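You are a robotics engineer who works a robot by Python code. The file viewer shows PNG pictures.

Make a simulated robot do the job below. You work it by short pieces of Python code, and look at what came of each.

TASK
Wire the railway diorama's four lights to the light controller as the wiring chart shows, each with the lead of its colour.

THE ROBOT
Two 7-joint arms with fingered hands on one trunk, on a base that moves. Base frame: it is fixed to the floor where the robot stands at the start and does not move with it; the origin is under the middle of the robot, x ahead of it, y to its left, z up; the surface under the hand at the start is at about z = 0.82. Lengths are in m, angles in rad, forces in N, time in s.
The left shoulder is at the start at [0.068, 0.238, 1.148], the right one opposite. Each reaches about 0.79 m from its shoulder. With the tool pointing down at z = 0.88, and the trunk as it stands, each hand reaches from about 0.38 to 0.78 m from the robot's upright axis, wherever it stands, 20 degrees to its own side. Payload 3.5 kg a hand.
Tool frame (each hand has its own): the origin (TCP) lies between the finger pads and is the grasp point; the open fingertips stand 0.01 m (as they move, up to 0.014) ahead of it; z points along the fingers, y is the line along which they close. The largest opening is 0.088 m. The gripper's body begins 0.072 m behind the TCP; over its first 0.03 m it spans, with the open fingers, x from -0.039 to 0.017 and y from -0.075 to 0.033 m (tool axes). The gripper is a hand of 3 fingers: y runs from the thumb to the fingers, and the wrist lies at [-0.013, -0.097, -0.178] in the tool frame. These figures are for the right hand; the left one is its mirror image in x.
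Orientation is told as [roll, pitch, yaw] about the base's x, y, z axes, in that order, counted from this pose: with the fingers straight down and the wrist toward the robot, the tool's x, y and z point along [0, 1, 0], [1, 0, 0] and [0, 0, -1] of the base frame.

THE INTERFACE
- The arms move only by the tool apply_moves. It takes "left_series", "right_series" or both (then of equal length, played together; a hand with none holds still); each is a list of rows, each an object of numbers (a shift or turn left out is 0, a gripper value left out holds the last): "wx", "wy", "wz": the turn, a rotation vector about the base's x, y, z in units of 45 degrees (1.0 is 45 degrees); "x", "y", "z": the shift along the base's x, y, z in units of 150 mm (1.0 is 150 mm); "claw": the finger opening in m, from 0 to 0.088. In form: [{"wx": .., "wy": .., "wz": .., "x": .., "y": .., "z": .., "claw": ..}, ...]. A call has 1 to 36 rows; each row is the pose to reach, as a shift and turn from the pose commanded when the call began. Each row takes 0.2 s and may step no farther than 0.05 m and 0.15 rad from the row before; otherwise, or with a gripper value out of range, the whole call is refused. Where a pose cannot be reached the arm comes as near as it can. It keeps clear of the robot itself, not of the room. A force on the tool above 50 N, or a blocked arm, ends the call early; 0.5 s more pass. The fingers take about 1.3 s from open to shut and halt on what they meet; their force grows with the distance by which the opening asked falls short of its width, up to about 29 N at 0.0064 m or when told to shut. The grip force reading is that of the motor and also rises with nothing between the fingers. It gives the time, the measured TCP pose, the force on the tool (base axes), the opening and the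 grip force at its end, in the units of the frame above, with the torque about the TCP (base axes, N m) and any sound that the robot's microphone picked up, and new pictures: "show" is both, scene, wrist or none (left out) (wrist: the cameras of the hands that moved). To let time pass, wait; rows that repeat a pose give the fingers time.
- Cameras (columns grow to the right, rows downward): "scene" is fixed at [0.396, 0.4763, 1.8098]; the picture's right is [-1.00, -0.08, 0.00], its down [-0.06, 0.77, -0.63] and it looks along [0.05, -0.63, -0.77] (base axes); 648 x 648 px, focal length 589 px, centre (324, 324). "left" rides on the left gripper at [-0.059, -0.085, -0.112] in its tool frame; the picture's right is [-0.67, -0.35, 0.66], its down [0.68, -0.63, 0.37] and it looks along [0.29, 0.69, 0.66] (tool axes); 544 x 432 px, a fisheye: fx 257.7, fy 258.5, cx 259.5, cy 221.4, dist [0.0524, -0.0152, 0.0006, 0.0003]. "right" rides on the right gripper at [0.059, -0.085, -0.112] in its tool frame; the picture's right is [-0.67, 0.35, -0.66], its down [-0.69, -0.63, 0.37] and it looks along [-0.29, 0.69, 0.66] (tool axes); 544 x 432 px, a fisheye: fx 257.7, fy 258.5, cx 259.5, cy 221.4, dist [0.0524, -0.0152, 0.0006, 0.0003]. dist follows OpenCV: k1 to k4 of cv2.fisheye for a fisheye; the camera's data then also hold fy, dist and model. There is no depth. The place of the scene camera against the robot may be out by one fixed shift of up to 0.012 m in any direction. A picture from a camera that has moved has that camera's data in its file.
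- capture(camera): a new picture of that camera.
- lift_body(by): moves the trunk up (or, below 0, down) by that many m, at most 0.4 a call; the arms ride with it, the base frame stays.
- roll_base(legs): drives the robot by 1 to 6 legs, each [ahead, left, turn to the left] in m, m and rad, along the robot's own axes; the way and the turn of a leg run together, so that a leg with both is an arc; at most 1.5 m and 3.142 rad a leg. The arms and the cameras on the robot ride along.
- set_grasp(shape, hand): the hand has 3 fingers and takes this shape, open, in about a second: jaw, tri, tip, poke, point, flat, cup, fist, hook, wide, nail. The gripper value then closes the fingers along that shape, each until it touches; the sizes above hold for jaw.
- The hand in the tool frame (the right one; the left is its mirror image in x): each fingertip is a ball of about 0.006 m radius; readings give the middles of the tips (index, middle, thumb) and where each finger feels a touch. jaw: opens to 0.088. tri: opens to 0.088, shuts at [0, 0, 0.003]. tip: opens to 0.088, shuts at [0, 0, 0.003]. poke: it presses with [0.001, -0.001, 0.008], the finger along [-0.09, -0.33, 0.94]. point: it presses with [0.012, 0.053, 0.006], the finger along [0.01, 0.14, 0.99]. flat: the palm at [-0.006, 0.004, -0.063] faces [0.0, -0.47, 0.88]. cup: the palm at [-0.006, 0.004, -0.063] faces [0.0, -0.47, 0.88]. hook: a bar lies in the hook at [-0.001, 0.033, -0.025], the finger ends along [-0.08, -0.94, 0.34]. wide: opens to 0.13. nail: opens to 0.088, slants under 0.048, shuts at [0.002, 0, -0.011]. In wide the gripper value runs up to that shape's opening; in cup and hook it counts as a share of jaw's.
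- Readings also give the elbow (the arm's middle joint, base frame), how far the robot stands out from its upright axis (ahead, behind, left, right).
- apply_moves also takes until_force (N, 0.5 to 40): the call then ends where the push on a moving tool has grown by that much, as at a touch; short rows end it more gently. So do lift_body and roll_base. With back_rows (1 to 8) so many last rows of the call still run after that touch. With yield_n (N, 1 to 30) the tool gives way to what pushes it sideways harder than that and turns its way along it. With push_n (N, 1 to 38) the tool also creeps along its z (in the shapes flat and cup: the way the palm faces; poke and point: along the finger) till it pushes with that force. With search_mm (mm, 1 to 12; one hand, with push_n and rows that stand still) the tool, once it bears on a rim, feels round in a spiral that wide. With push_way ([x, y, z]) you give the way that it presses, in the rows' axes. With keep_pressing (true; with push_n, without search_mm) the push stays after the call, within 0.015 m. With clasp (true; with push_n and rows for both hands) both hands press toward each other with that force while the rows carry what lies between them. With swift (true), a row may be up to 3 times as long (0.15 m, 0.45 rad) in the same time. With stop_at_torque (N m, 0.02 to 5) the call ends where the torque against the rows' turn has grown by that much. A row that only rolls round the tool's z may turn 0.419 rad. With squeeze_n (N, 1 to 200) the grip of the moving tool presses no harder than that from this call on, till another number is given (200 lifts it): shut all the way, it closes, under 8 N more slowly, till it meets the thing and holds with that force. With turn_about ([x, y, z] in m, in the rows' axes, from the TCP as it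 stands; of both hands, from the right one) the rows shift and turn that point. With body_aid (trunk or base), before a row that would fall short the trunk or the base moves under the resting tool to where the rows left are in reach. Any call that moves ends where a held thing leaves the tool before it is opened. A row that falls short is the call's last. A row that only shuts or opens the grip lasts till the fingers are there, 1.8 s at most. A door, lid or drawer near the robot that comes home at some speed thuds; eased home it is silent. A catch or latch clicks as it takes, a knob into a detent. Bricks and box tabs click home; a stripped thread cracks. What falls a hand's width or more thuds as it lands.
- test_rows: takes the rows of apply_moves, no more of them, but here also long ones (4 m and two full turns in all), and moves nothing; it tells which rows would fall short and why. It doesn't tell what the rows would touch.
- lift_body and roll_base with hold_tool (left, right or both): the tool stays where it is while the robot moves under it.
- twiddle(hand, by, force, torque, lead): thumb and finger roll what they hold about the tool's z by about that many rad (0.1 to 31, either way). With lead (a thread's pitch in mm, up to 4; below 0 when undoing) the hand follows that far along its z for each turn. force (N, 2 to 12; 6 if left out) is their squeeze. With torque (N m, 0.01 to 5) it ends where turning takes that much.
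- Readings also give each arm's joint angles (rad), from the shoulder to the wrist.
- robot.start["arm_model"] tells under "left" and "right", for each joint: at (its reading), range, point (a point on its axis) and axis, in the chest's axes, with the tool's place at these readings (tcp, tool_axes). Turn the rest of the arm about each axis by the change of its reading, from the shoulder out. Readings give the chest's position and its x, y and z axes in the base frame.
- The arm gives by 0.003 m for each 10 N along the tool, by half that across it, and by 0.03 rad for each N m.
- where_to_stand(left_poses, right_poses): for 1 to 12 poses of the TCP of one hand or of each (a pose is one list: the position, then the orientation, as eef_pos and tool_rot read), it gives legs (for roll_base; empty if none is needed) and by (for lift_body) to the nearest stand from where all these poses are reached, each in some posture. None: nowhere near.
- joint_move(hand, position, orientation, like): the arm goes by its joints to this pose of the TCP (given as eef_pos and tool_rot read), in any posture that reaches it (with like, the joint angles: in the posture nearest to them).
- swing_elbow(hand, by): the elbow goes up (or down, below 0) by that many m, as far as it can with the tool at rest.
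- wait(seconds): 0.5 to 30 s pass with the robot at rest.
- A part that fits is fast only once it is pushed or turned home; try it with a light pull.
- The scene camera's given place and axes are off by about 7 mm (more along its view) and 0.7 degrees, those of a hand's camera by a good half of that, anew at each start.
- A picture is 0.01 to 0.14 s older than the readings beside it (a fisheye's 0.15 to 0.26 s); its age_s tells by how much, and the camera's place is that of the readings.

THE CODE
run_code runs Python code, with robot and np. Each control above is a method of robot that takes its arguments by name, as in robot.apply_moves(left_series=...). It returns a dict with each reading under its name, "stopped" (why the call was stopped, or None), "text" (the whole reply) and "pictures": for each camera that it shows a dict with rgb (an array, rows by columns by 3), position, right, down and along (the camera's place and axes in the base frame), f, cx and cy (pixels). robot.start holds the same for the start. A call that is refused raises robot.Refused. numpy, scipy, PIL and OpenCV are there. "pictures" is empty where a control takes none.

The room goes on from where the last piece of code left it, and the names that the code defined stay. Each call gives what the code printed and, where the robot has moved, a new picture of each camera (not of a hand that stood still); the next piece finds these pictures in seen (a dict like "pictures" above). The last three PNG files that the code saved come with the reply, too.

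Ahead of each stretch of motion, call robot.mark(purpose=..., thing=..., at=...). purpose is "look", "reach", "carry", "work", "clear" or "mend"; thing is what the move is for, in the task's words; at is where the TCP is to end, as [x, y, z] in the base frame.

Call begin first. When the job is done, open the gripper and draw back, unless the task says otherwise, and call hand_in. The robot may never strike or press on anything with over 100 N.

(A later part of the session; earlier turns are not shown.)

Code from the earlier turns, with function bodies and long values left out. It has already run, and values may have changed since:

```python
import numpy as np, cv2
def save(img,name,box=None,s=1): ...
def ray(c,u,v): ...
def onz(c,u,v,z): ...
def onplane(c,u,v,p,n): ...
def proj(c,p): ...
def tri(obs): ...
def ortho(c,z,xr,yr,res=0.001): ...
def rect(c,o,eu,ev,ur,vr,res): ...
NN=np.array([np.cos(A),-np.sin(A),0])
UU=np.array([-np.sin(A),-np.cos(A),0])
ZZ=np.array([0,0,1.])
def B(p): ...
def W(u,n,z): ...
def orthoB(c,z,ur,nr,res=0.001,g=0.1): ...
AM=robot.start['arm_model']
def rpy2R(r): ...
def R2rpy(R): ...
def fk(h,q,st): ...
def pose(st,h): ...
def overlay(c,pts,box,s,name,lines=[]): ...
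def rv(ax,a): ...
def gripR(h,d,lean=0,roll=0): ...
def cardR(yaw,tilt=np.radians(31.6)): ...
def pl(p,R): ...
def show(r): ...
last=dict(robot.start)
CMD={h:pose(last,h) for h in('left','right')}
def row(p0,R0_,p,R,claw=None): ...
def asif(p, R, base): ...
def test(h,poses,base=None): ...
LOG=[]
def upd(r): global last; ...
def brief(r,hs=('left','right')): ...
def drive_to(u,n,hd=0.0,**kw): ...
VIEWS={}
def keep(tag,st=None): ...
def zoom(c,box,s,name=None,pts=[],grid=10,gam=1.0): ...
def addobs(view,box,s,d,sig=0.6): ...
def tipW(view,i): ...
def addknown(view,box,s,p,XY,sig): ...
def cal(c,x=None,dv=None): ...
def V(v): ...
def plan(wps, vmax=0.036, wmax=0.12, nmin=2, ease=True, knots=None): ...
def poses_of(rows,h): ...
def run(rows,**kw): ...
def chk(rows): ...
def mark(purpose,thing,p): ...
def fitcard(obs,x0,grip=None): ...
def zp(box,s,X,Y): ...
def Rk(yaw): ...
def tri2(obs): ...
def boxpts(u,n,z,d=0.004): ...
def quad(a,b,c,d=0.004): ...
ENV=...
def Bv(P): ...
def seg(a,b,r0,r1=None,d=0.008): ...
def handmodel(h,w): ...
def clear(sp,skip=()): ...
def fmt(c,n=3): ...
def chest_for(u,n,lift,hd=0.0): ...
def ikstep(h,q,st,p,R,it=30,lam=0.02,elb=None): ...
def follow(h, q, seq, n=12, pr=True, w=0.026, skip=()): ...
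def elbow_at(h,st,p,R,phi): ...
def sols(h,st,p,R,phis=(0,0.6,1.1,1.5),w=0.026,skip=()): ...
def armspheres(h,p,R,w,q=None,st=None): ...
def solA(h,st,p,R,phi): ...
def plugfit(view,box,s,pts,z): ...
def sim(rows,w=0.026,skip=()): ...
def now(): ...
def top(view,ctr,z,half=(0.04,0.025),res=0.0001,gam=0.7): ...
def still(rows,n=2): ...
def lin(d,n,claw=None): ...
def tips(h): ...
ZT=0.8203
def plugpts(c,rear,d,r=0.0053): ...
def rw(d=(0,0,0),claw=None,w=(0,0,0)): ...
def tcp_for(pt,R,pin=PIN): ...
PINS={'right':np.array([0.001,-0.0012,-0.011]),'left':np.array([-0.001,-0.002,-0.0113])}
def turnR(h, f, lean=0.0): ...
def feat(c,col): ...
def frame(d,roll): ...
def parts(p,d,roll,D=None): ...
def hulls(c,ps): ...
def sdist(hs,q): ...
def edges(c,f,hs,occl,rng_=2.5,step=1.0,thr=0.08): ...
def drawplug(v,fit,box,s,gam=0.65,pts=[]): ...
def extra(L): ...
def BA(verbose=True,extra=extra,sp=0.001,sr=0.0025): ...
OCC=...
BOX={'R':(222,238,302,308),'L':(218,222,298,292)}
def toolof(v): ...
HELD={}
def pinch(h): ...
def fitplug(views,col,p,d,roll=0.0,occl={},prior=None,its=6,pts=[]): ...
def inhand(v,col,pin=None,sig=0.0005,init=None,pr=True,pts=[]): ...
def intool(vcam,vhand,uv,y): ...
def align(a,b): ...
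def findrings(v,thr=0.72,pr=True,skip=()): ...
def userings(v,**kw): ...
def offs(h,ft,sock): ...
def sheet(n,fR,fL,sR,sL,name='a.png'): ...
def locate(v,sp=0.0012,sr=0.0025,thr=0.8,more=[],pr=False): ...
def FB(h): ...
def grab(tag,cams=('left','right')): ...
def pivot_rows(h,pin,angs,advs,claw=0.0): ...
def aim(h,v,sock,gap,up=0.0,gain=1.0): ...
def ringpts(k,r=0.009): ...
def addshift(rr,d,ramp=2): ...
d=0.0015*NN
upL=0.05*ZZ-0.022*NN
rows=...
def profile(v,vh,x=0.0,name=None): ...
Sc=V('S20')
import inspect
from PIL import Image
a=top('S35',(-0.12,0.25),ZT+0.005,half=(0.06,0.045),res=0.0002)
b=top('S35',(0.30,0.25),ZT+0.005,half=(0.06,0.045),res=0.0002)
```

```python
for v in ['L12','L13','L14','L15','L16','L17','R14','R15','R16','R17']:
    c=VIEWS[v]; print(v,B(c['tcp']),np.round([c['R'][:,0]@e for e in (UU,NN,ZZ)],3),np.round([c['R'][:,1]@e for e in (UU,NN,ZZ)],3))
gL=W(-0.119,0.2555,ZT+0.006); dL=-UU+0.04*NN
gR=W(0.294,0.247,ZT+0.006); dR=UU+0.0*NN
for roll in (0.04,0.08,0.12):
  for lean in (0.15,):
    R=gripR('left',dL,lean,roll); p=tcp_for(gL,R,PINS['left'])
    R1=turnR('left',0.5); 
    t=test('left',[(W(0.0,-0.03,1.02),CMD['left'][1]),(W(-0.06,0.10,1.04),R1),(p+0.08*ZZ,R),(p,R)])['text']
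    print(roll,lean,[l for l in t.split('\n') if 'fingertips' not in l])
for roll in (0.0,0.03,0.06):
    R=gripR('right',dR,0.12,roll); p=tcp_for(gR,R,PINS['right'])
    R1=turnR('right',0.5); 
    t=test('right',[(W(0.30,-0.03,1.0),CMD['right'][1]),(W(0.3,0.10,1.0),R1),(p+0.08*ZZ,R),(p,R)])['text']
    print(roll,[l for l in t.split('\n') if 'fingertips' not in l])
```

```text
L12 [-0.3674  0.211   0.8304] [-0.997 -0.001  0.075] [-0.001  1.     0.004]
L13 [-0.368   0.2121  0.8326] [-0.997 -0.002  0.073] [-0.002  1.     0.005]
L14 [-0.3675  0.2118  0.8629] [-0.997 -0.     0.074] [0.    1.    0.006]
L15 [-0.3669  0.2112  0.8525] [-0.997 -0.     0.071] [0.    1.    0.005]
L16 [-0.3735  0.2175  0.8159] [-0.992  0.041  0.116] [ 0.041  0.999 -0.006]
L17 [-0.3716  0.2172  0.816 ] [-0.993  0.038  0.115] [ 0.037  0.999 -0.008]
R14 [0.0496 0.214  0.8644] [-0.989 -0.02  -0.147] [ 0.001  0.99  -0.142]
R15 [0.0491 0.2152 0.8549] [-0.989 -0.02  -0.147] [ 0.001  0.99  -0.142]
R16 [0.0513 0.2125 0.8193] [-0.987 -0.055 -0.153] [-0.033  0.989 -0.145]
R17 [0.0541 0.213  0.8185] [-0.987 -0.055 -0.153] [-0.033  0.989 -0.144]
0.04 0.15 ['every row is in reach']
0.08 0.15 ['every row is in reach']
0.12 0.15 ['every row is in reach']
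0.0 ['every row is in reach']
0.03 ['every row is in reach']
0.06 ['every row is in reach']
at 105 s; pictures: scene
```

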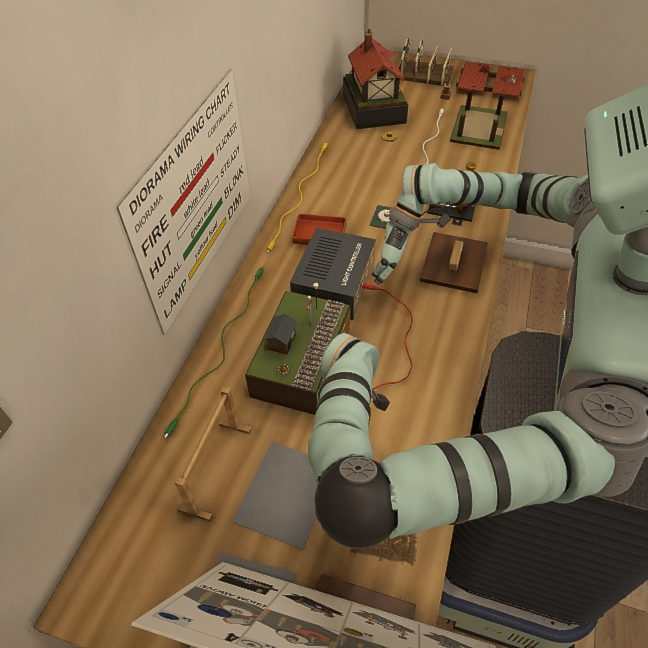

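```python
H0=dict(HELD)
PL_=[-0.002,-0.0013,-0.0098]; PR_=[0.0024,-0.0013,-0.0087]
for n in range(18,35):
    for s,pin in (('L',PL_),('R',PR_)):
        v=s+str(n); c=VIEWS[v]; sg=1 if s=='L' else -1
        try:
            ft=inhand(v,'red',pin,pr=False); pt,dt=HELD[c['cam']]
            print(v,np.round(B(c['tcp']),3),'tool lean %.3f'%(sg*c['R'][2,0]),'rear',np.round(pt*1000,1),'dir',np.round(dt,3),'space up %.3f'%ft[1][2],'rms %.2f'%ft[5],'gap %.4f'%np.linalg.norm(c['tips'][0]-c['tips'][2]))
        except Exception as e: print(v,'err',e)
HELD.update(H0)
```

```text
L18 [-0.374  0.216  0.842] tool lean 0.115 rear [-14.5  -0.1 -13.2] dir [0.988 0.1   0.114] space up -0.000 rms 0.61 gap 0.0193
R18 [0.053 0.212 0.846] tool lean 0.153 rear [ 9.4 -2.  -8.7] dir [-0.998  0.047  0.045] space up 0.102 rms 0.56 gap 0.0189
L19 [-0.333  0.17   1.131] tool lean 0.004 rear [-14.4  -1.8 -10.8] dir [0.996 0.036 0.081] space up -0.077 rms 0.54 gap 0.0198
R19 [0.061 0.171 1.131] tool lean -0.008 rear [ 8.3 -3.2 -7.4] dir [-0.997  0.06  -0.051] space up 0.043 rms 0.51 gap 0.0185
L20 [ 0.028 -0.075  0.884] tool lean 0.001 rear [-13.7  -2.3  -9.7] dir [0.997 0.08  0.001] space up 0.000 rms 0.63 gap 0.0176
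R20 [ 0.292 -0.074  0.886] tool lean 0.002 rear [11.  -1.9 -8.2] dir [-0.995  0.081 -0.06 ] space up 0.064 rms 0.44 gap 0.0171
L21 [ 0.036 -0.022  0.852] tool lean 0.014 rear [-15.1  -1.9  -9.1] dir [ 0.997  0.045 -0.061] space up 0.075 rms 0.50 gap 0.0181
R21 [ 0.297 -0.026  0.854] tool lean -0.082 rear [11.8 -1.6 -8.2] dir [-0.994  0.069 -0.087] space up 0.005 rms 0.44 gap 0.0171
L22 [ 0.034 -0.018  0.848] tool lean -0.079 rear [-12.5  -1.6  -9.3] dir [ 0.998  0.02  -0.059] space up -0.021 rms 0.61 gap 0.0181
R22 [ 0.298 -0.022  0.85 ] tool lean -0.133 rear [10.7 -2.7 -7.9] dir [-0.991  0.12  -0.06 ] space up -0.072 rms 0.36 gap 0.0180
L23 [ 0.034 -0.018  0.848] tool lean -0.079 rear [-12.5  -1.4  -9.3] dir [ 0.997  0.009 -0.071] space up -0.008 rms 0.61 gap 0.0181
R23 [ 0.3   -0.018  0.851] tool lean -0.133 rear [10.6 -0.6 -8.9] dir [-0.991  0.083 -0.101] space up -0.032 rms 0.40 gap 0.0180
L24 [ 0.034 -0.019  0.849] tool lean -0.079 rear [-14.7  -5.  -11.2] dir [0.956 0.275 0.102] space up -0.177 rms 0.65 gap 0.0191
R24 [ 0.299 -0.009  0.852] tool lean 0.227 rear [ 14.3  -2.1 -11. ] dir [-0.979  0.065  0.194] space up 0.034 rms 0.41 gap 0.0206
L25 [ 0.033 -0.019  0.848] tool lean -0.077 rear [-15.2   0.3 -10.9] dir [ 0.995 -0.091  0.029] space up -0.105 rms 0.66 gap 0.0185
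R25 [ 0.3   -0.004  0.854] tool lean 0.338 rear [ 6.7 -2.5 -8.5] dir [-0.982  0.002  0.188] space up 0.155 rms 0.74 gap 0.0189
L26 [ 0.034 -0.018  0.849] tool lean -0.079 rear [-15.3  -1.5  -9.5] dir [ 0.999 -0.046  0.012] space up -0.091 rms 0.62 gap 0.0181
R26 [ 0.3   -0.005  0.854] tool lean 0.338 rear [ 12.7  -0.7 -11.9] dir [-0.97   0.005  0.244] space up 0.099 rms 0.45 gap 0.0177
L27 [ 0.034 -0.017  0.849] tool lean -0.079 rear [-15.5  -0.3 -10.1] dir [ 0.996 -0.09   0.013] space up -0.091 rms 0.61 gap 0.0181
R27 [ 0.301 -0.007  0.853] tool lean 0.341 rear [ 9.6  0.2 -9.7] dir [-0.985 -0.153  0.083] space up 0.256 rms 0.63 gap 0.0184
L28 [ 0.033 -0.018  0.849] tool lean -0.079 rear [-14.8  -0.5 -10.3] dir [ 1.    -0.008 -0.018] space up -0.061 rms 0.61 gap 0.0188
R28 [ 0.3   -0.008  0.853] tool lean 0.340 rear [ 11.6  -2.5 -11.2] dir [-0.948  0.063  0.311] space up 0.031 rms 0.62 gap 0.0219
L29 [ 0.036 -0.018  0.848] tool lean -0.013 rear [-13.9  -1.5  -9.9] dir [ 1.     0.017 -0.007] space up -0.004 rms 0.62 gap 0.0196
R29 [ 0.3   -0.008  0.853] tool lean 0.340 rear [ 9.1  0.5 -7.7] dir [-0.945 -0.313 -0.094] space up 0.406 rms 0.56 gap 0.0339
L30 [ 0.035 -0.014  0.85 ] tool lean -0.013 rear [-13.9  -2.3  -7.8] dir [ 0.994  0.    -0.105] space up 0.092 rms 0.53 gap 0.0185
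R30 [ 0.3   -0.008  0.853] tool lean 0.340 rear [ 9.9 -0.5 -9.5] dir [-0.985 -0.128  0.118] space up 0.223 rms 0.57 gap 0.0339
L31 [ 0.036 -0.012  0.848] tool lean 0.101 rear [-13.6  -1.9  -7.8] dir [ 0.992 -0.038 -0.119] space up 0.219 rms 0.55 gap 0.0186
R31 [ 0.3   -0.008  0.853] tool lean 0.340 rear [ 9.3  0.1 -8.6] dir [-0.971 -0.24   0.005] space up 0.323 rms 0.52 gap 0.0339
L32 [ 0.037 -0.009  0.852] tool lean 0.218 rear [-15.4  -3.5 -11.4] dir [0.973 0.052 0.225] space up -0.008 rms 0.64 gap 0.0192
R32 [ 0.3   -0.008  0.853] tool lean 0.340 rear [ 9.5 -0.3 -8.7] dir [-0.98  -0.193  0.047] space up 0.286 rms 0.61 gap 0.0339
L33 [ 0.037 -0.001  0.851] tool lean 0.330 rear [-10.3  -1.2 -10.1] dir [ 0.999  0.032 -0.007] space up 0.335 rms 0.90 gap 0.0179
R33 [ 0.3   -0.008  0.853] tool lean 0.341 rear [10.6 -0.3 -9.7] dir [-0.984 -0.132  0.119] space up 0.222 rms 0.59 gap 0.0339
L34 [ 0.036 -0.005  0.852] tool lean 0.332 rear [ -9.1  -1.5 -10.5] dir [ 0.956 -0.124  0.265] space up 0.072 rms 0.79 gap 0.0183
R34 [ 0.3   -0.007  0.853] tool lean 0.340 rear [10.5 -0.9 -8.5] dir [-0.98  -0.178  0.085] space up 0.251 rms 0.57 gap 0.0339
at 105 s; pictures: none, as the robot has not moved
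```

```python
for h,g,d in (('left',gL,dL),('right',gR,dR)):
  for lean in (0.15,0.2,0.25):
    for roll in (0.04,0.08,0.12):
        R=gripR(h,d,lean,roll); p=tcp_for(g,R,PINS[h])
        q=last[h+'_joint angles']; st=last
        seq=[(CMD[h][0],CMD[h][1],st),(W(B(CMD[h][0])[0],-0.03,1.03),turnR(h,0.9),st),(W(B(p)[0]*0.7+0.3*B(CMD[h][0])[0],0.12,1.04),turnR(h,0.4),st),(p+0.12*ZZ-0.01*NN,R,st),(p,R,st)]
        q=follow(h,q,seq,pr=False,n=6)
        c=clear(armspheres(h,p,R,0.022,q,st)); pts=fk(h,q,st)[0]
        print(h,lean,roll,np.round(q,2),'reach %.3f'%np.linalg.norm(pts[5]-pts[1]),'elb',np.round(B(pts[3]),2),fmt(c,4))
```

```text
left 0.15 0.04 [ 1.55  0.42 -2.01  0.45  1.99 -0.7   0.6 ] reach 0.585 elb [-0.15 -0.1   1.1 ] wrist/rack -0 l6/rack 3 fing/wall 8 palm/wall 10
left 0.15 0.08 [ 1.5   0.31 -1.91  0.2   2.13 -0.82  0.4 ] reach 0.590 elb [-0.12 -0.1   1.08] fing/wall 7 wrist/rack 7 palm/wall 8 l6/rack 9
left 0.15 0.12 [ 1.53  0.4  -1.96  0.39  2.11 -0.82  0.51] reach 0.587 elb [-0.15 -0.1   1.09] fing/wall 5 palm/wall 6 wrist/rack 11 l6/rack 16
left 0.2 0.04 [ 1.56  0.4  -2.04  0.45  1.96 -0.72  0.64] reach 0.585 elb [-0.15 -0.1   1.1 ] wrist/rack -2 l6/rack 0 fing/wall 8 palm/wall 11
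left 0.2 0.08 [ 1.5   0.3  -1.95  0.2   2.09 -0.82  0.44] reach 0.590 elb [-0.12 -0.1   1.08] wrist/rack 5 l6/rack 6 fing/wall 7 palm/wall 9
left 0.2 0.12 [ 1.53  0.37 -1.97  0.33  2.08 -0.85  0.51] reach 0.588 elb [-0.14 -0.1   1.09] fing/wall 5 palm/wall 6 wrist/rack 10 l6/rack 13
left 0.25 0.04 [ 1.56  0.38 -2.06  0.43  1.93 -0.74  0.67] reach 0.586 elb [-0.14 -0.1   1.1 ] l6/rack -3 wrist/rack -2 fing/wall 9 palm/wall 11
left 0.25 0.08 [ 1.51  0.28 -1.98  0.2   2.05 -0.83  0.48] reach 0.590 elb [-0.11 -0.1   1.07] wrist/rack 3 l6/rack 4 fing/wall 7 palm/wall 9
left 0.25 0.12 [ 1.53  0.35 -2.    0.33  2.04 -0.86  0.55] reach 0.588 elb [-0.13 -0.1   1.09] fing/wall 5 palm/wall 7 wrist/rack 9 l6/rack 10
right 0.15 0.04 [ 1.31  0.4  -0.93  0.59  1.02 -1.08  0.78] reach 0.579 elb [ 0.36 -0.11  1.05] cam/dio 14 cam/ctl 17 fing/wall 18 palm/wall 20
right 0.15 0.08 [ 1.35  0.36 -0.93  0.47  1.08 -1.08  0.71] reach 0.584 elb [ 0.35 -0.11  1.06] fing/wall 16 palm/wall 18 cam/dio 19 cam/ctl 22
right 0.15 0.12 [ 1.43  0.26 -0.92  0.2   1.16 -1.01  0.53] reach 0.590 elb [ 0.31 -0.11  1.08] fing/wall 15 palm/wall 15 cam/dio 23 cam/ctl 27
right 0.2 0.04 [ 1.32  0.39 -0.96  0.57  0.99 -1.1   0.8 ] reach 0.580 elb [ 0.36 -0.11  1.05] cam/dio 9 cam/ctl 16 fing/wall 18 palm/wall 20
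right 0.2 0.08 [ 1.36  0.34 -0.96  0.45  1.05 -1.09  0.72] reach 0.585 elb [ 0.34 -0.11  1.06] cam/dio 14 fing/wall 16 palm/wall 18 cam/ctl 20
right 0.2 0.12 [ 1.43  0.24 -0.95  0.19  1.13 -1.02  0.55] reach 0.590 elb [ 0.3  -0.11  1.08] fing/wall 14 palm/wall 15 cam/dio 19 cam/ctl 25
right 0.25 0.04 [ 1.33  0.37 -0.98  0.55  0.97 -1.11  0.81] reach 0.581 elb [ 0.35 -0.11  1.06] cam/dio 4 cam/ctl 16 fing/wall 18 palm/wall 20
right 0.25 0.08 [ 1.37  0.32 -0.98  0.41  1.03 -1.09  0.72] reach 0.586 elb [ 0.33 -0.11  1.06] cam/dio 9 fing/wall 16 palm/wall 18 cam/ctl 20
right 0.25 0.12 [ 1.45  0.21 -0.98  0.14  1.11 -1.01  0.55] reach 0.590 elb [ 0.29 -0.11  1.08] cam/dio 14 fing/wall 14 palm/wall 15 cam/ctl 24
at 105 s; pictures: none, as the robot has not moved
```

```python
import re
for t in LOG:
    d={}
    for l in t.split('\n'):
        if ':' in l:
            k,v=l.split(':',1); d[k]=v.strip()
    try:
        b=eval(d['robot x, y, heading'])
        print(d['clock'],np.round(B(b[:2]+[0])[:2],3),d['chest position'],eval(d['chest axes'])[0][2],d['stands out'],'L',np.round(B(eval(d['left_eef_pos'])),3),'R',np.round(B(eval(d['right_eef_pos'])),3),eval(d['left_joint angles'])[3],eval(d['right_joint angles'])[3],d['left_ft_force'],d['right_ft_force'],d['left_width'],d['right_width'])
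    except Exception as e: print('x',e)
print(AM['left']['range'])
zoom(VIEWS['S35'],(420,230,648,620),3,'a.png',gam=0.6)
```

```text
7.1 [ 0.043 -0.471] [-0.0391, -0.0312, 1.3345] -0.0089 [0.537, 0.255, 0.305, 0.595] L [ 0.144 -0.029  1.117] R [0.469 0.002 1.224] 1.114 1.833 [0.0, -0.4, -1.2] [0.5, 0.2, -0.1] 0.0447 0.0879
11.1 [ 0.043 -0.471] [-0.0378, -0.0326, 1.3306] -0.0102 [0.537, 0.255, 0.303, 0.595] L [ 0.145 -0.065  1.064] R [0.468 0.001 1.225] 1.272 1.831 [0.0, 0.5, -1.4] [-0.4, -0.1, 0.4] 0.0 0.0879
13.0 [ 0.043 -0.471] [-0.0377, -0.0325, 1.3307] -0.0103 [0.537, 0.255, 0.303, 0.595] L [ 0.145 -0.072  1.078] R [0.468 0.001 1.225] 1.312 1.831 [-0.4, -0.4, -2.6] [-1.2, 0.3, -0.4] 0.0 0.0879
15.5 [ 0.043 -0.471] [-0.0382, -0.0306, 1.3324] -0.0096 [0.536, 0.255, 0.349, 0.594] L [ 0.04  -0.113  1.118] R [0.47  0.002 1.224] 1.857 1.829 [-0.9, -0.6, -3.2] [-0.2, -0.3, -0.2] 0.0 0.0879
22.1 [ 0.043 -0.471] [-0.0396, -0.0281, 1.3336] -0.0084 [0.536, 0.255, 0.598, 0.592] L [-0.431 -0.15   1.103] R [0.467 0.001 1.225] 1.981 1.826 [-0.4, 0.4, -2.8] [0.3, 0.6, 0.2] 0.0 0.0879
24.5 [ 0.043 -0.471] [-0.0397, -0.0279, 1.3336] -0.0082 [0.536, 0.255, 0.596, 0.591] L [-0.459 -0.151  1.081] R [0.467 0.001 1.225] 1.89 1.824 [1.1, 0.2, -0.2] [0.0, 0.3, 0.0] 0.0 0.0879
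27.6 [ 0.043 -0.471] [-0.04, -0.0283, 1.3336] -0.0081 [0.536, 0.255, 0.604, 0.592] L [-0.495 -0.153  1.145] R [0.467 0.001 1.225] 1.787 1.824 [-0.5, 0.1, -0.2] [0.4, 0.3, -0.5] 0.0438 0.0879
36.0 [ 0.043 -0.471] [-0.0366, -0.0286, 1.3323] -0.0107 [0.687, 0.255, 0.498, 0.323] L [-0.305  0.158  1.182] R [0.113 0.149 1.179] 1.223 1.002 [-0.6, 0.2, -0.1] [-0.3, 0.4, 0.1] 0.0327 0.0326
46.1 [-0.022 -0.472] [0.0204, 0.0246, 1.1493] -0.1435 [0.737, 0.256, 0.462, 0.305] L [-0.367  0.214  0.89 ] R [0.047 0.214 0.88 ] 1.115 0.721 [-0.3, -0.3, -1.1] [-0.4, -0.1, 0.6] 0.0218 0.0214
47.3 [-0.022 -0.472] [0.0204, 0.0247, 1.1494] -0.1435 [0.736, 0.256, 0.457, 0.3] L [-0.368  0.21   0.838] R [0.047 0.211 0.84 ] 1.045 0.623 [-0.4, -0.9, 0.0] [0.4, 0.9, 0.3] 0.0218 0.0214
49.3 [-0.022 -0.472] [0.0203, 0.0246, 1.1491] -0.1436 [0.735, 0.256, 0.452, 0.301] L [-0.367  0.211  0.83 ] R [0.047 0.212 0.832] 1.026 0.604 [0.5, 0.2, -0.4] [0.5, 0.3, -0.2] 0.0226 0.0218
50.7 [-0.022 -0.472] [0.0179, 0.0252, 1.1486] -0.1415 [0.732, 0.256, 0.451, 0.302] L [-0.368  0.212  0.833] R [0.048 0.214 0.836] 1.014 0.572 [0.1, 0.8, 5.6] [0.9, 0.4, 8.9] 0.0104 0.0125
54.9 [-0.022 -0.472] [0.0204, 0.025, 1.148] -0.1436 [0.736, 0.256, 0.46, 0.303] L [-0.366  0.21   0.863] R [0.05  0.214 0.865] 1.098 0.686 [0.1, -0.4, 0.0] [-0.3, -0.2, -0.9] 0.0214 0.0197
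60.7 [-0.022 -0.472] [0.0205, 0.025, 1.1481] -0.1437 [0.741, 0.256, 0.459, 0.301] L [-0.367  0.211  0.852] R [0.049 0.215 0.855] 1.079 0.649 [-0.4, 0.8, 0.1] [-0.5, 0.1, -0.6] 0.0271 0.0249
62.5 [-0.022 -0.472] [0.0206, 0.025, 1.1481] -0.1437 [0.741, 0.256, 0.447, 0.302] L [-0.372  0.218  0.819] R [0.051 0.213 0.821] 0.937 0.552 [0.0, 0.8, 0.4] [-0.1, 0.8, 1.1] 0.0216 0.022
64.0 [-0.022 -0.472] [0.0203, 0.0249, 1.1481] -0.1435 [0.741, 0.256, 0.446, 0.302] L [-0.374  0.218  0.816] R [0.051 0.212 0.819] 0.93 0.546 [0.0, 0.2, 0.3] [0.0, 0.1, 0.8] 0.0223 0.022
65.0 [-0.022 -0.472] [0.0187, 0.0245, 1.149] -0.1428 [0.741, 0.256, 0.446, 0.302] L [-0.374  0.217  0.816] R [0.053 0.213 0.819] 0.927 0.553 [1.3, 0.8, 3.2] [0.0, 0.4, 2.2] 0.0226 0.0218
66.5 [-0.022 -0.472] [0.019, 0.0242, 1.1489] -0.1432 [0.734, 0.256, 0.446, 0.302] L [-0.372  0.217  0.816] R [0.054 0.213 0.818] 0.929 0.55 [1.3, 0.5, 2.0] [1.4, -0.1, 1.5] 0.0087 0.0066
67.9 [-0.022 -0.472] [0.0196, 0.0234, 1.1493] -0.1438 [0.734, 0.256, 0.455, 0.304] L [-0.374  0.216  0.842] R [0.053 0.212 0.846] 0.998 0.672 [0.9, 0.2, 0.2] [-0.4, 0.4, 0.0] 0.0066 0.0047
70.9 [-0.022 -0.472] [0.0202, 0.0228, 1.1463] -0.1455 [0.687, 0.256, 0.49, 0.377] L [-0.333  0.17   1.131] R [0.061 0.171 1.131] 1.339 1.269 [0.4, 0.4, 0.6] [0.2, -0.1, -1.0] 0.0058 0.0041
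77.2 [ 0.096 -0.47 ] [-0.0098, -0.0954, 1.1466] -0.1429 [0.462, 0.257, 0.482, 0.547] L [ 0.028 -0.075  0.884] R [ 0.292 -0.074  0.886] 2.07 2.042 [-0.4, 0.2, -0.8] [0.4, 0.5, -0.8] 0.0061 0.0039
79.2 [ 0.096 -0.47 ] [-0.0084, -0.0954, 1.146] -0.1451 [0.52, 0.257, 0.461, 0.524] L [ 0.036 -0.022  0.852] R [ 0.297 -0.026  0.854] 1.852 1.777 [0.3, 0.1, -0.8] [-0.9, -0.1, 0.3] 0.0061 0.0039
81.0 [ 0.096 -0.47 ] [-0.0076, -0.0962, 1.1443] -0.1469 [0.54, 0.257, 0.458, 0.518] L [ 0.034 -0.018  0.848] R [ 0.298 -0.022  0.85 ] 1.735 1.696 [-0.2, 0.1, 0.1] [0.2, 0.5, -1.4] 0.006 0.0039
83.5 [ 0.096 -0.47 ] [-0.0081, -0.0959, 1.1443] -0.1464 [0.544, 0.257, 0.458, 0.517] L [ 0.034 -0.018  0.848] R [ 0.3   -0.018  0.851] 1.735 1.677 [-0.2, 0.1, -0.2] [-2.3, 1.6, 0.3] 0.006 0.0039
85.5 [ 0.096 -0.47 ] [-0.008, -0.0962, 1.1448] -0.1455 [0.535, 0.257, 0.458, 0.524] L [ 0.034 -0.019  0.849] R [ 0.299 -0.009  0.852] 1.731 1.913 [0.4, 0.0, -0.4] [-6.3, 1.4, -2.0] 0.0059 0.0038
87.8 [ 0.096 -0.47 ] [-0.0099, -0.0957, 1.1449] -0.1443 [0.534, 0.257, 0.458, 0.522] L [ 0.033 -0.019  0.848] R [ 0.3   -0.004  0.854] 1.728 1.958 [-0.3, -0.5, -0.3] [-14.0, 3.2, -2.4] 0.0055 0.0017
88.9 [ 0.096 -0.47 ] [-0.0091, -0.0958, 1.1437] -0.1454 [0.535, 0.257, 0.458, 0.52] L [ 0.034 -0.018  0.849] R [ 0.3   -0.005  0.854] 1.73 1.965 [0.2, -0.1, -1.1] [-8.3, 1.5, -1.0] 0.0056 0.0016
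90.2 [ 0.096 -0.47 ] [-0.0063, -0.0974, 1.1445] -0.1479 [0.536, 0.257, 0.458, 0.522] L [ 0.034 -0.017  0.849] R [ 0.301 -0.007  0.853] 1.737 1.986 [-0.4, -0.2, -0.8] [3.5, -1.8, -2.3] 0.0056 0.0005
90.9 [ 0.096 -0.47 ] [-0.0082, -0.0962, 1.1447] -0.1465 [0.535, 0.257, 0.459, 0.521] L [ 0.033 -0.018  0.849] R [ 0.3   -0.008  0.853] 1.735 1.983 [-0.4, 0.4, 0.4] [-0.1, -1.2, 0.8] 0.0057 0.0039
92.8 [ 0.096 -0.47 ] [-0.008, -0.0964, 1.1447] -0.1467 [0.533, 0.257, 0.456, 0.521] L [ 0.036 -0.018  0.848] R [ 0.3   -0.008  0.853] 1.742 1.983 [-0.3, 0.1, -0.2] [0.1, 0.7, -0.5] 0.0062 0.0215
95.3 [ 0.096 -0.47 ] [-0.0082, -0.0965, 1.1447] -0.1465 [0.537, 0.257, 0.455, 0.521] L [ 0.035 -0.014  0.85 ] R [ 0.3   -0.008  0.853] 1.724 1.983 [-1.6, 0.3, -0.5] [-0.3, -0.1, -0.4] 0.0061 0.0215
97.5 [ 0.096 -0.47 ] [-0.0078, -0.0957, 1.1442] -0.1458 [0.516, 0.257, 0.46, 0.521] L [ 0.036 -0.012  0.848] R [ 0.3   -0.008  0.853] 1.801 1.981 [-3.8, 0.4, 0.3] [0.5, 0.4, 0.3] 0.0063 0.0215
99.4 [ 0.096 -0.47 ] [-0.0079, -0.0955, 1.1442] -0.1457 [0.492, 0.257, 0.461, 0.521] L [ 0.037 -0.009  0.852] R [ 0.3   -0.008  0.853] 1.883 1.981 [-6.5, 0.5, -1.1] [0.4, -0.2, -0.1] 0.0065 0.0215
101.5 [ 0.096 -0.47 ] [-0.01, -0.0959, 1.1458] -0.1446 [0.483, 0.257, 0.463, 0.521] L [ 0.037 -0.001  0.851] R [ 0.3   -0.008  0.853] 1.932 1.977 [-10.3, 0.4, -3.1] [-0.1, -0.6, 0.5] 0.0055 0.0215
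102.8 [ 0.096 -0.47 ] [-0.0081, -0.0969, 1.144] -0.1471 [0.481, 0.257, 0.466, 0.521] L [ 0.036 -0.005  0.852] R [ 0.3   -0.007  0.853] 1.953 1.984 [3.9, -2.3, -0.8] [0.3, 0.3, -0.1] 0.0041 0.0215
104.7 [ 0.096 -0.47 ] [-0.0083, -0.0964, 1.1448] -0.1458 [0.46, 0.257, 0.478, 0.545] L [ 0.036 -0.025  0.902] R [ 0.3   -0.029  0.903] 2.094 2.124 [0.2, 1.1, 0.1] [-0.1, 0.7, 1.1] 0.0233 0.0222
[[-1.15192, 2.96706], [-0.40143, 2.56563], [-2.56563, 2.56563], [0.03491, 2.51327], [-2.86234, 2.86234], [-2.86234, 2.86234], [-3.00197, 3.00197]]
at 105 s; pictures: a.png
```

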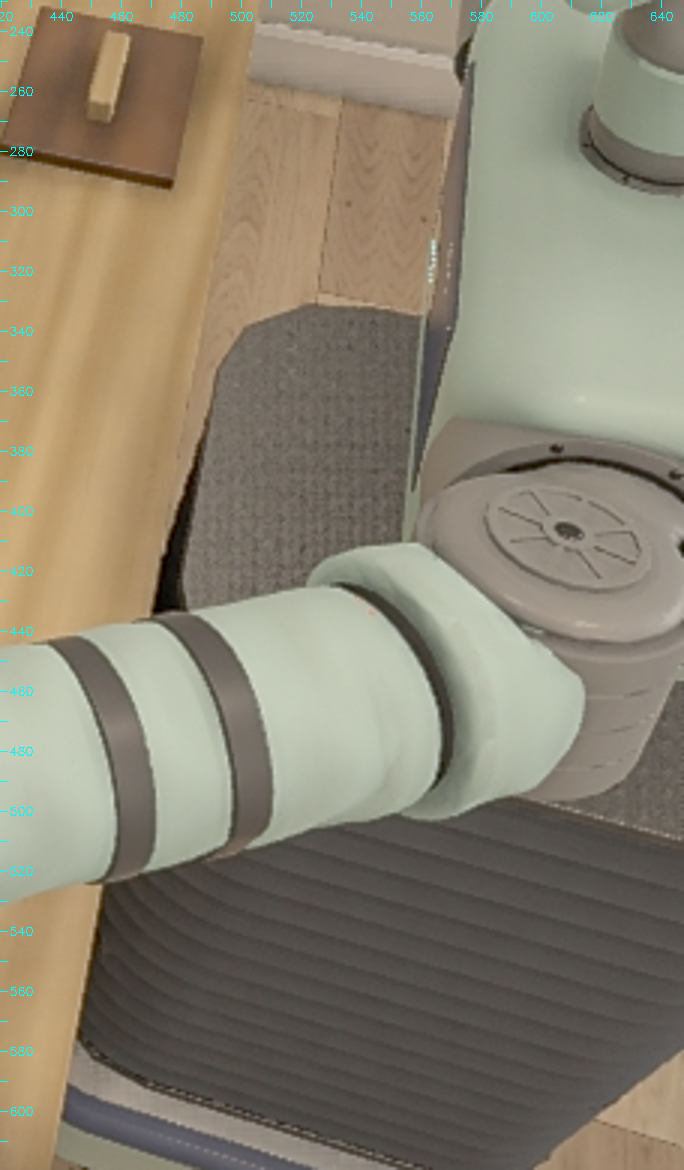

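```python
for v in ['L16','L17','L18','L20','R16','R17','R18','R20']: print(v,VIEWS[v]['tips'].tolist())
RgL=gripR('left',dL,0.18,0.06); pgL=tcp_for(gL,RgL,PINS['left'])
RgR=gripR('right',dR,0.16,0.025); pgR=tcp_for(gR,RgR,PINS['right'])
print(B(pgL),B(pgR))
def mid(h,f,lean): return turnR(h,f,lean)
wl=[(W(0.025,-0.04,0.975),mid('left',0.9,0.25),0.022),(W(-0.05,0.05,1.03),mid('left',0.45,0.2),None),(W(-0.11,0.19,1.01),mid('left',0.08,0.18),None),(pgL+0.075*ZZ-0.012*NN,RgL,None)]
wr=[(W(0.305,-0.03,0.95),mid('right',0.9,0.25),0.022),(W(0.31,0.06,0.985),mid('right',0.45,0.2),None),(W(0.30,0.18,0.965),mid('right',0.08,0.16),None),(pgR+0.075*ZZ-0.006*NN,RgR,None)]
rows=plan({'left':wl,'right':wr}); chk(rows); sim(rows,0.022)
```

```text
L16 [[-0.0017, 0.0171, -0.0113], [0.0074, -0.0031, -0.0394], [-0.0022, -0.0187, -0.0111]]
L17 [[-0.0032, 0.0082, -0.0108], [0.0075, -0.0025, -0.0429], [-0.0019, -0.0116, -0.0108]]
L18 [[-0.0032, 0.0082, -0.0108], [0.0082, -0.0018, -0.0493], [-0.0012, -0.0109, -0.0124]]
L20 [[-0.0028, 0.0066, -0.0108], [0.0082, -0.0018, -0.0493], [-0.0009, -0.0109, -0.0115]]
R16 [[0.0019, 0.0169, -0.0102], [-0.0065, -0.0034, -0.0404], [0.001, -0.0171, -0.0104]]
R17 [[0.0023, 0.0078, -0.0098], [-0.0072, -0.0027, -0.0436], [0.0016, -0.0119, -0.0116]]
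R18 [[0.0032, 0.0068, -0.0098], [-0.0066, -0.0021, -0.0487], [0.0016, -0.0119, -0.0116]]
R20 [[0.0035, 0.006, -0.0099], [-0.0066, -0.0021, -0.0487], [0.0028, -0.011, -0.0111]]
[-0.122   0.257   0.8153] [0.2967 0.2479 0.8156]
19 rows: ['every row is in reach']
left q [ 1.66  0.64 -1.78  0.83  1.7  -0.93  0.87] err 0.0000 elb [-0.201 -0.1    1.157] path fing/wall 20 end fing/wall 20 palm/wall 22 flange/rack 40
right q [ 1.28  0.5  -0.73  0.88  0.99 -1.4   0.89] err 0.0000 elb [ 0.392 -0.115  1.059] path fing/ctl 23 end fing/wall 25 palm/wall 26 fing/ctl 61
at 105 s; pictures: scene
```

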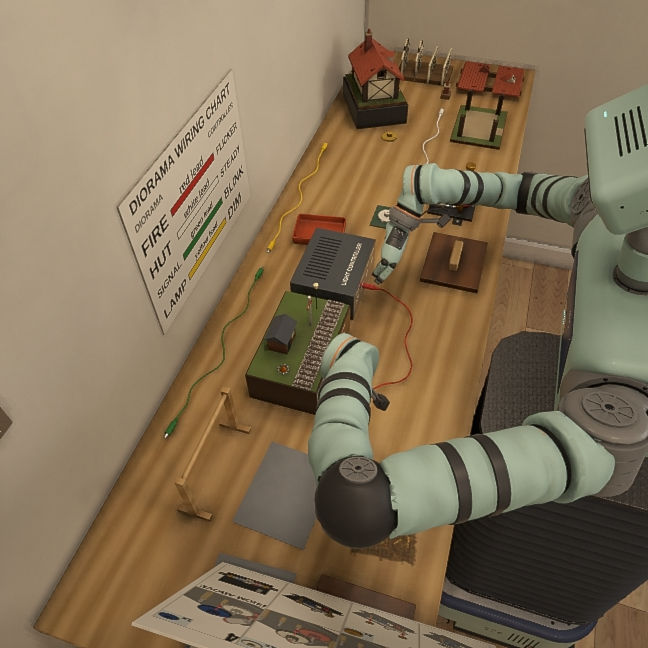

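```python
wl[-1]=(pgL+0.06*ZZ-0.010*NN,RgL,None); wr[-1]=(pgR+0.05*ZZ-0.004*NN,RgR,None)
rows=plan({'left':wl,'right':wr}); sim(rows,0.022)
mark('reach','green lead',pgL)
r=run(rows); now()
```

```text
left q [ 1.63  0.61 -1.77  0.78  1.69 -0.91  0.85] err 0.0000 elb [-0.195 -0.099  1.145] path fing/wall 18 end fing/wall 18 palm/wall 20 flange/rack 31
right q [ 1.27  0.47 -0.75  0.82  0.95 -1.32  0.86] err 0.0000 elb [ 0.385 -0.116  1.052] path fing/wall 23 end fing/wall 23 palm/wall 24 cam/dio 58
t 109.1 stopped: None | base [ 0.096  -0.4696] -0.003 chest [-0.006, -0.0955, 1.1453]
  left B [-0.1241  0.2463  0.8756] rot [0.183, 0.061, -0.272] F [-0.3, -0.5, -0.4] T [-0.02, 0.02, 0.04] w 0.0226 g 0.1 elb [-0.2041 -0.1007  1.1504] q [1.628, 0.653, -1.751, 0.857, 1.632, -0.932, 0.909]
  right B [0.2969 0.2443 0.8657] rot [-0.159, 0.026, -0.229] F [-0.3, -0.7, 0.0] T [0.02, 0.01, 0.05] w 0.0222 g 0.1 elb [ 0.3916 -0.1153  1.0467] q [1.246, 0.483, -0.731, 0.874, 0.951, -1.349, 0.881]
  >> left joints allow a turn about the tool's z of: [0.524, -0.698]
  >> right joints allow a turn about the tool's z of: [0.698, -0.698]
left fing/wall 18 palm/wall 20 flange/rack 31
right fing/wall 22 palm/wall 24 cam/dio 58
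at 109 s; pictures: scene, right, left
```

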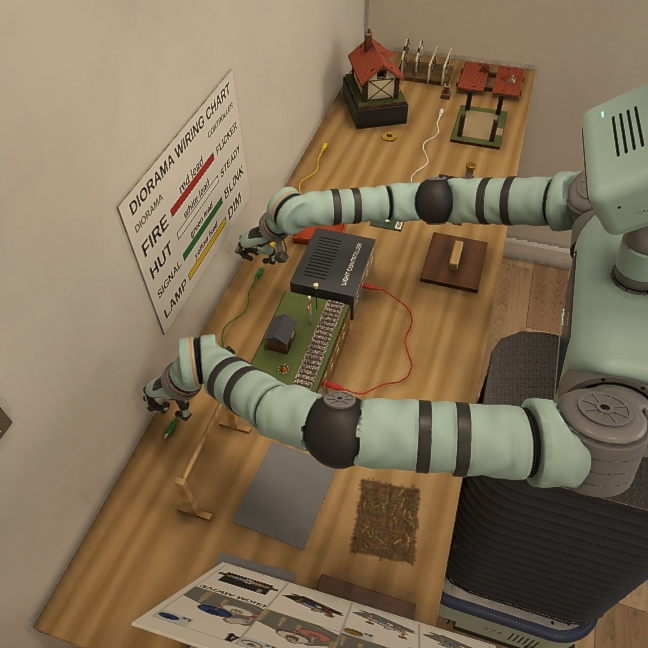

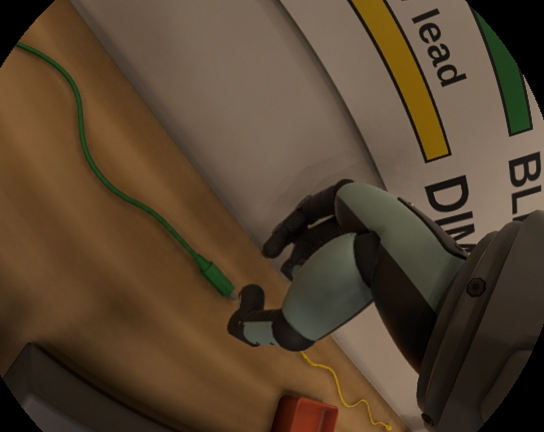

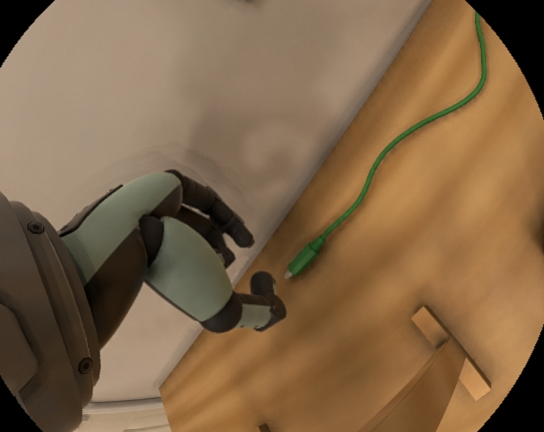

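```python
keep('36'); grab('37')
a=top('L37',(-0.12,0.27),ZT+0.005,half=(0.045,0.045),res=0.00015)
b=top('R37',(0.30,0.265),ZT+0.005,half=(0.045,0.045),res=0.00015)
Image.fromarray(np.hstack([a,b])).save('a.png')
zoom(V('S36'),(130,320,270,530),5,'b.png',gam=0.8)
```

```text
at 109 s; pictures: a.png, b.png
```

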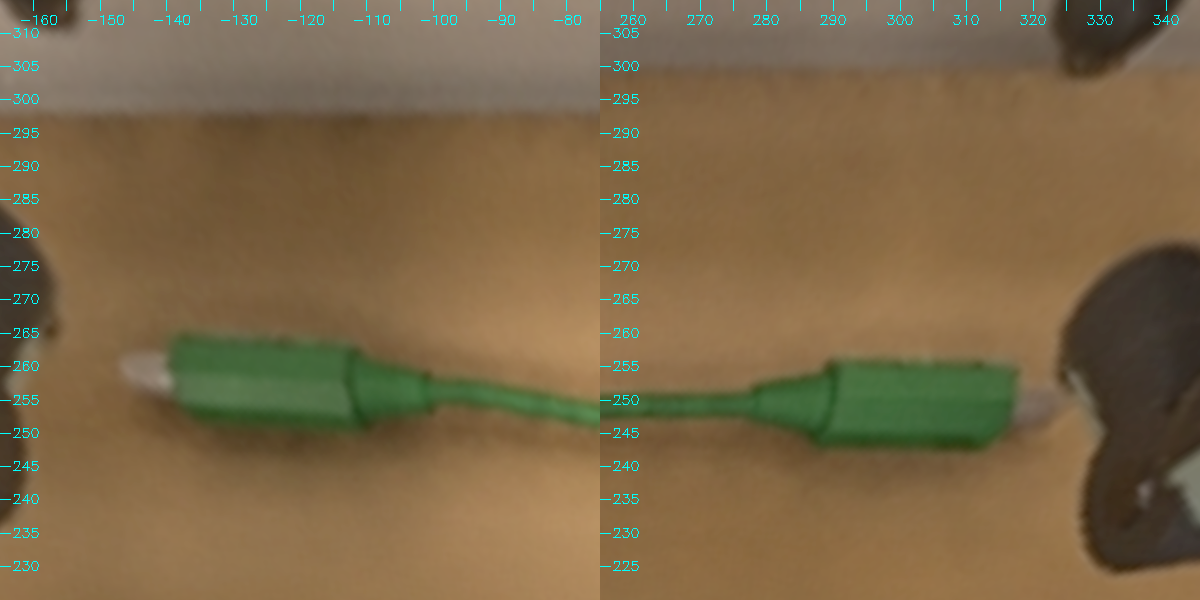

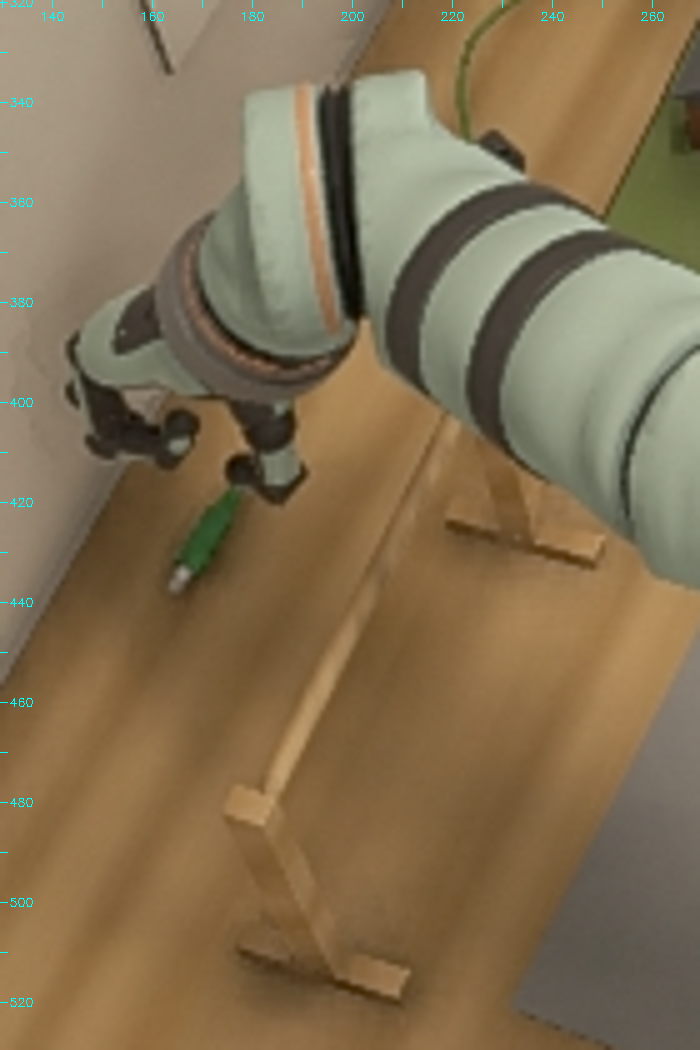

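```python
def overlay(v,h,box,s,keys=None):
    c=V(v); im=zoom(c,box,s,gam=0.8); sp=armspheres(h,*CMD[h],last[h+'_width'],last[h+'_joint angles'],last)
    cols={'fing':(255,0,0),'palm':(255,128,0),'flange':(255,255,0),'l6':(0,255,0),'wrist':(0,255,255),'fore':(255,0,255),'cam':(0,0,255),'upper':(255,255,255)}
    for k,a in sp.items():
        if keys and k not in keys: continue
        m=np.zeros(im.shape[:2],np.uint8)
        for x in a:
            uv=proj(c,x[:3]); rr=c['f']*x[3]/((x[:3]-c['position'])@c['along'])
            cv2.circle(m,tuple(int(t) for t in np.round((uv+0.5-np.array(box[:2]))*s)),int(rr*s),255,-1)
        cs,_=cv2.findContours(m,cv2.RETR_EXTERNAL,cv2.CHAIN_APPROX_NONE); cv2.drawContours(im,cs,-1,cols[k],1)
    return im
im=overlay('S36','left',(130,310,300,530),5)
pts,axs,tcp,Rt=fk('left',last['left_joint angles'],last)
print(np.round(Bv(pts),3)); print(np.round(np.stack([axs@UU,axs@NN,axs@ZZ],1),2))
c=V('S36')
for p in ENV['rack'][::7]:
    uv=proj(c,W(*p)); cv2.circle(im,tuple(int(t) for t in np.round((uv+0.5-np.array((130,310)))*5)),1,(255,255,255),-1)
Image.fromarray(im).save('a.png')
print(ENV['rack'].min(0),ENV['rack'].max(0))
```

```text
[[-0.076 -0.416  1.141]
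 [-0.137 -0.393  1.158]
 [-0.165 -0.307  1.159]
 [-0.207 -0.099  1.149]
 [-0.191 -0.007  1.127]
 [-0.108  0.155  1.06 ]
 [-0.115  0.186  1.015]]
[[ 0.96 -0.04 -0.29]
 [ 0.29  0.08  0.95]
 [ 0.31 -0.95 -0.02]
 [-0.45 -0.13 -0.88]
 [-0.43 -0.84  0.35]
 [ 0.49 -0.87 -0.06]
 [ 0.12 -0.56  0.82]]
[-0.262  0.112  0.82 ] [-0.079  0.174  0.953]
at 109 s; pictures: a.png
```

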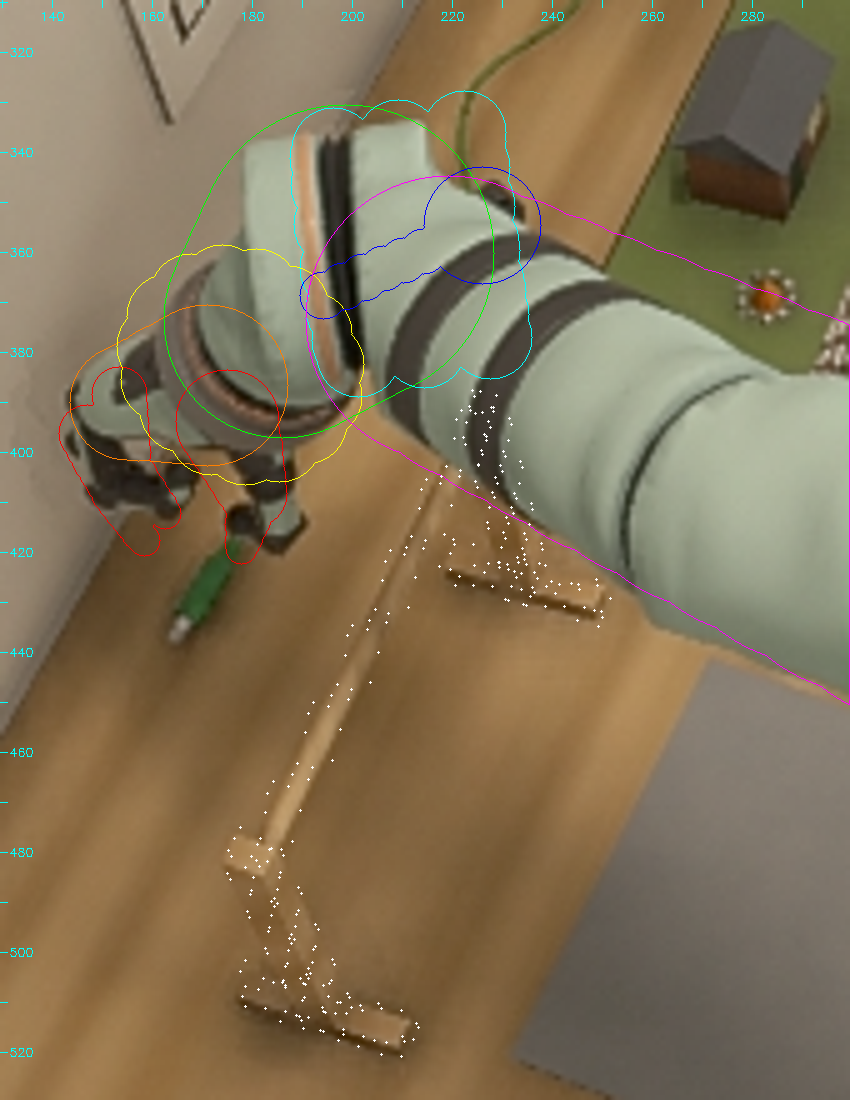

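```python
gL=W(-0.1175,0.2572,ZT+0.006); dL=-UU+0.06*NN
gR=W(0.2955,0.2492,ZT+0.006); dR=UU+0.0*NN
RgL=gripR('left',dL,0.18,0.065); pgL=tcp_for(gL,RgL,[-0.0015,-0.001,-0.0113])
RgR=gripR('right',dR,0.16,0.02); pgR=tcp_for(gR,RgR,[0.0012,-0.001,-0.011])
rows=plan({'left':[(pgL+0.036*ZZ-0.002*NN,RgL,None),(pgL+0.011*ZZ,RgL,None)],'right':[(pgR+0.03*ZZ,RgR,None),(pgR+0.011*ZZ,RgR,None)]},vmax=0.012)
chk(rows); sim(rows,0.022)
r=run(rows); grab('38'); print(B(pgL),B(pgR))
a=zoom(V('L38'),(200,200,340,340),5,gam=0.7); b=zoom(V('R38'),(190,210,330,350),5,gam=0.7)
Image.fromarray(np.hstack([a,b])).save('a.png')
a=top('L38',(-0.12,0.257),ZT+0.005,half=(0.03,0.025),res=0.0001)
b=top('R38',(0.30,0.249),ZT+0.005,half=(0.03,0.025),res=0.0001)
Image.fromarray(np.hstack([a,b])).save('b.png')
```

```text
6 rows: ['every row is in reach']
left q [ 1.51  0.45 -1.68  0.47  1.71 -0.85  0.62] err 0.0000 elb [-0.159 -0.098  1.095] path fing/wall 6 end fing/wall 6 palm/wall 9 wrist/rack 12
right q [ 1.26  0.41 -0.77  0.67  0.89 -1.16  0.79] err 0.0000 elb [ 0.368 -0.115  1.043] path fing/wall 17 end fing/wall 17 palm/wall 19 cam/dio 21
t 111.0 stopped: None | base [ 0.0961 -0.4697] -0.003 chest [-0.0085, -0.0957, 1.1446]
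  left B [-0.1185  0.2597  0.8246] rot [0.179, 0.056, -0.294] F [-9.7, 2.0, 2.8] T [-0.11, -0.4, -0.11] w 0.0208 g 0.0 elb [-0.16   -0.0967  1.0949] q [1.503, 0.449, -1.66, 0.475, 1.681, -0.841, 0.632]
  right B [0.2973 0.2488 0.8283] rot [-0.158, 0.019, -0.236] F [0.2, 0.0, 0.1] T [-0.02, 0.0, 0.04] w 0.0222 g 0.0 elb [ 0.3709 -0.1203  1.0411] q [1.251, 0.41, -0.761, 0.693, 0.883, -1.178, 0.812]
  >> left joints allow a turn about the tool's z of: [0.175, -0.349]
  >> right joints allow a turn about the tool's z of: [0.524, -0.524]
[-0.121   0.2577  0.8154] [0.2984 0.25   0.8156]
at 111 s; pictures: scene, right, left, a.png, b.png
```

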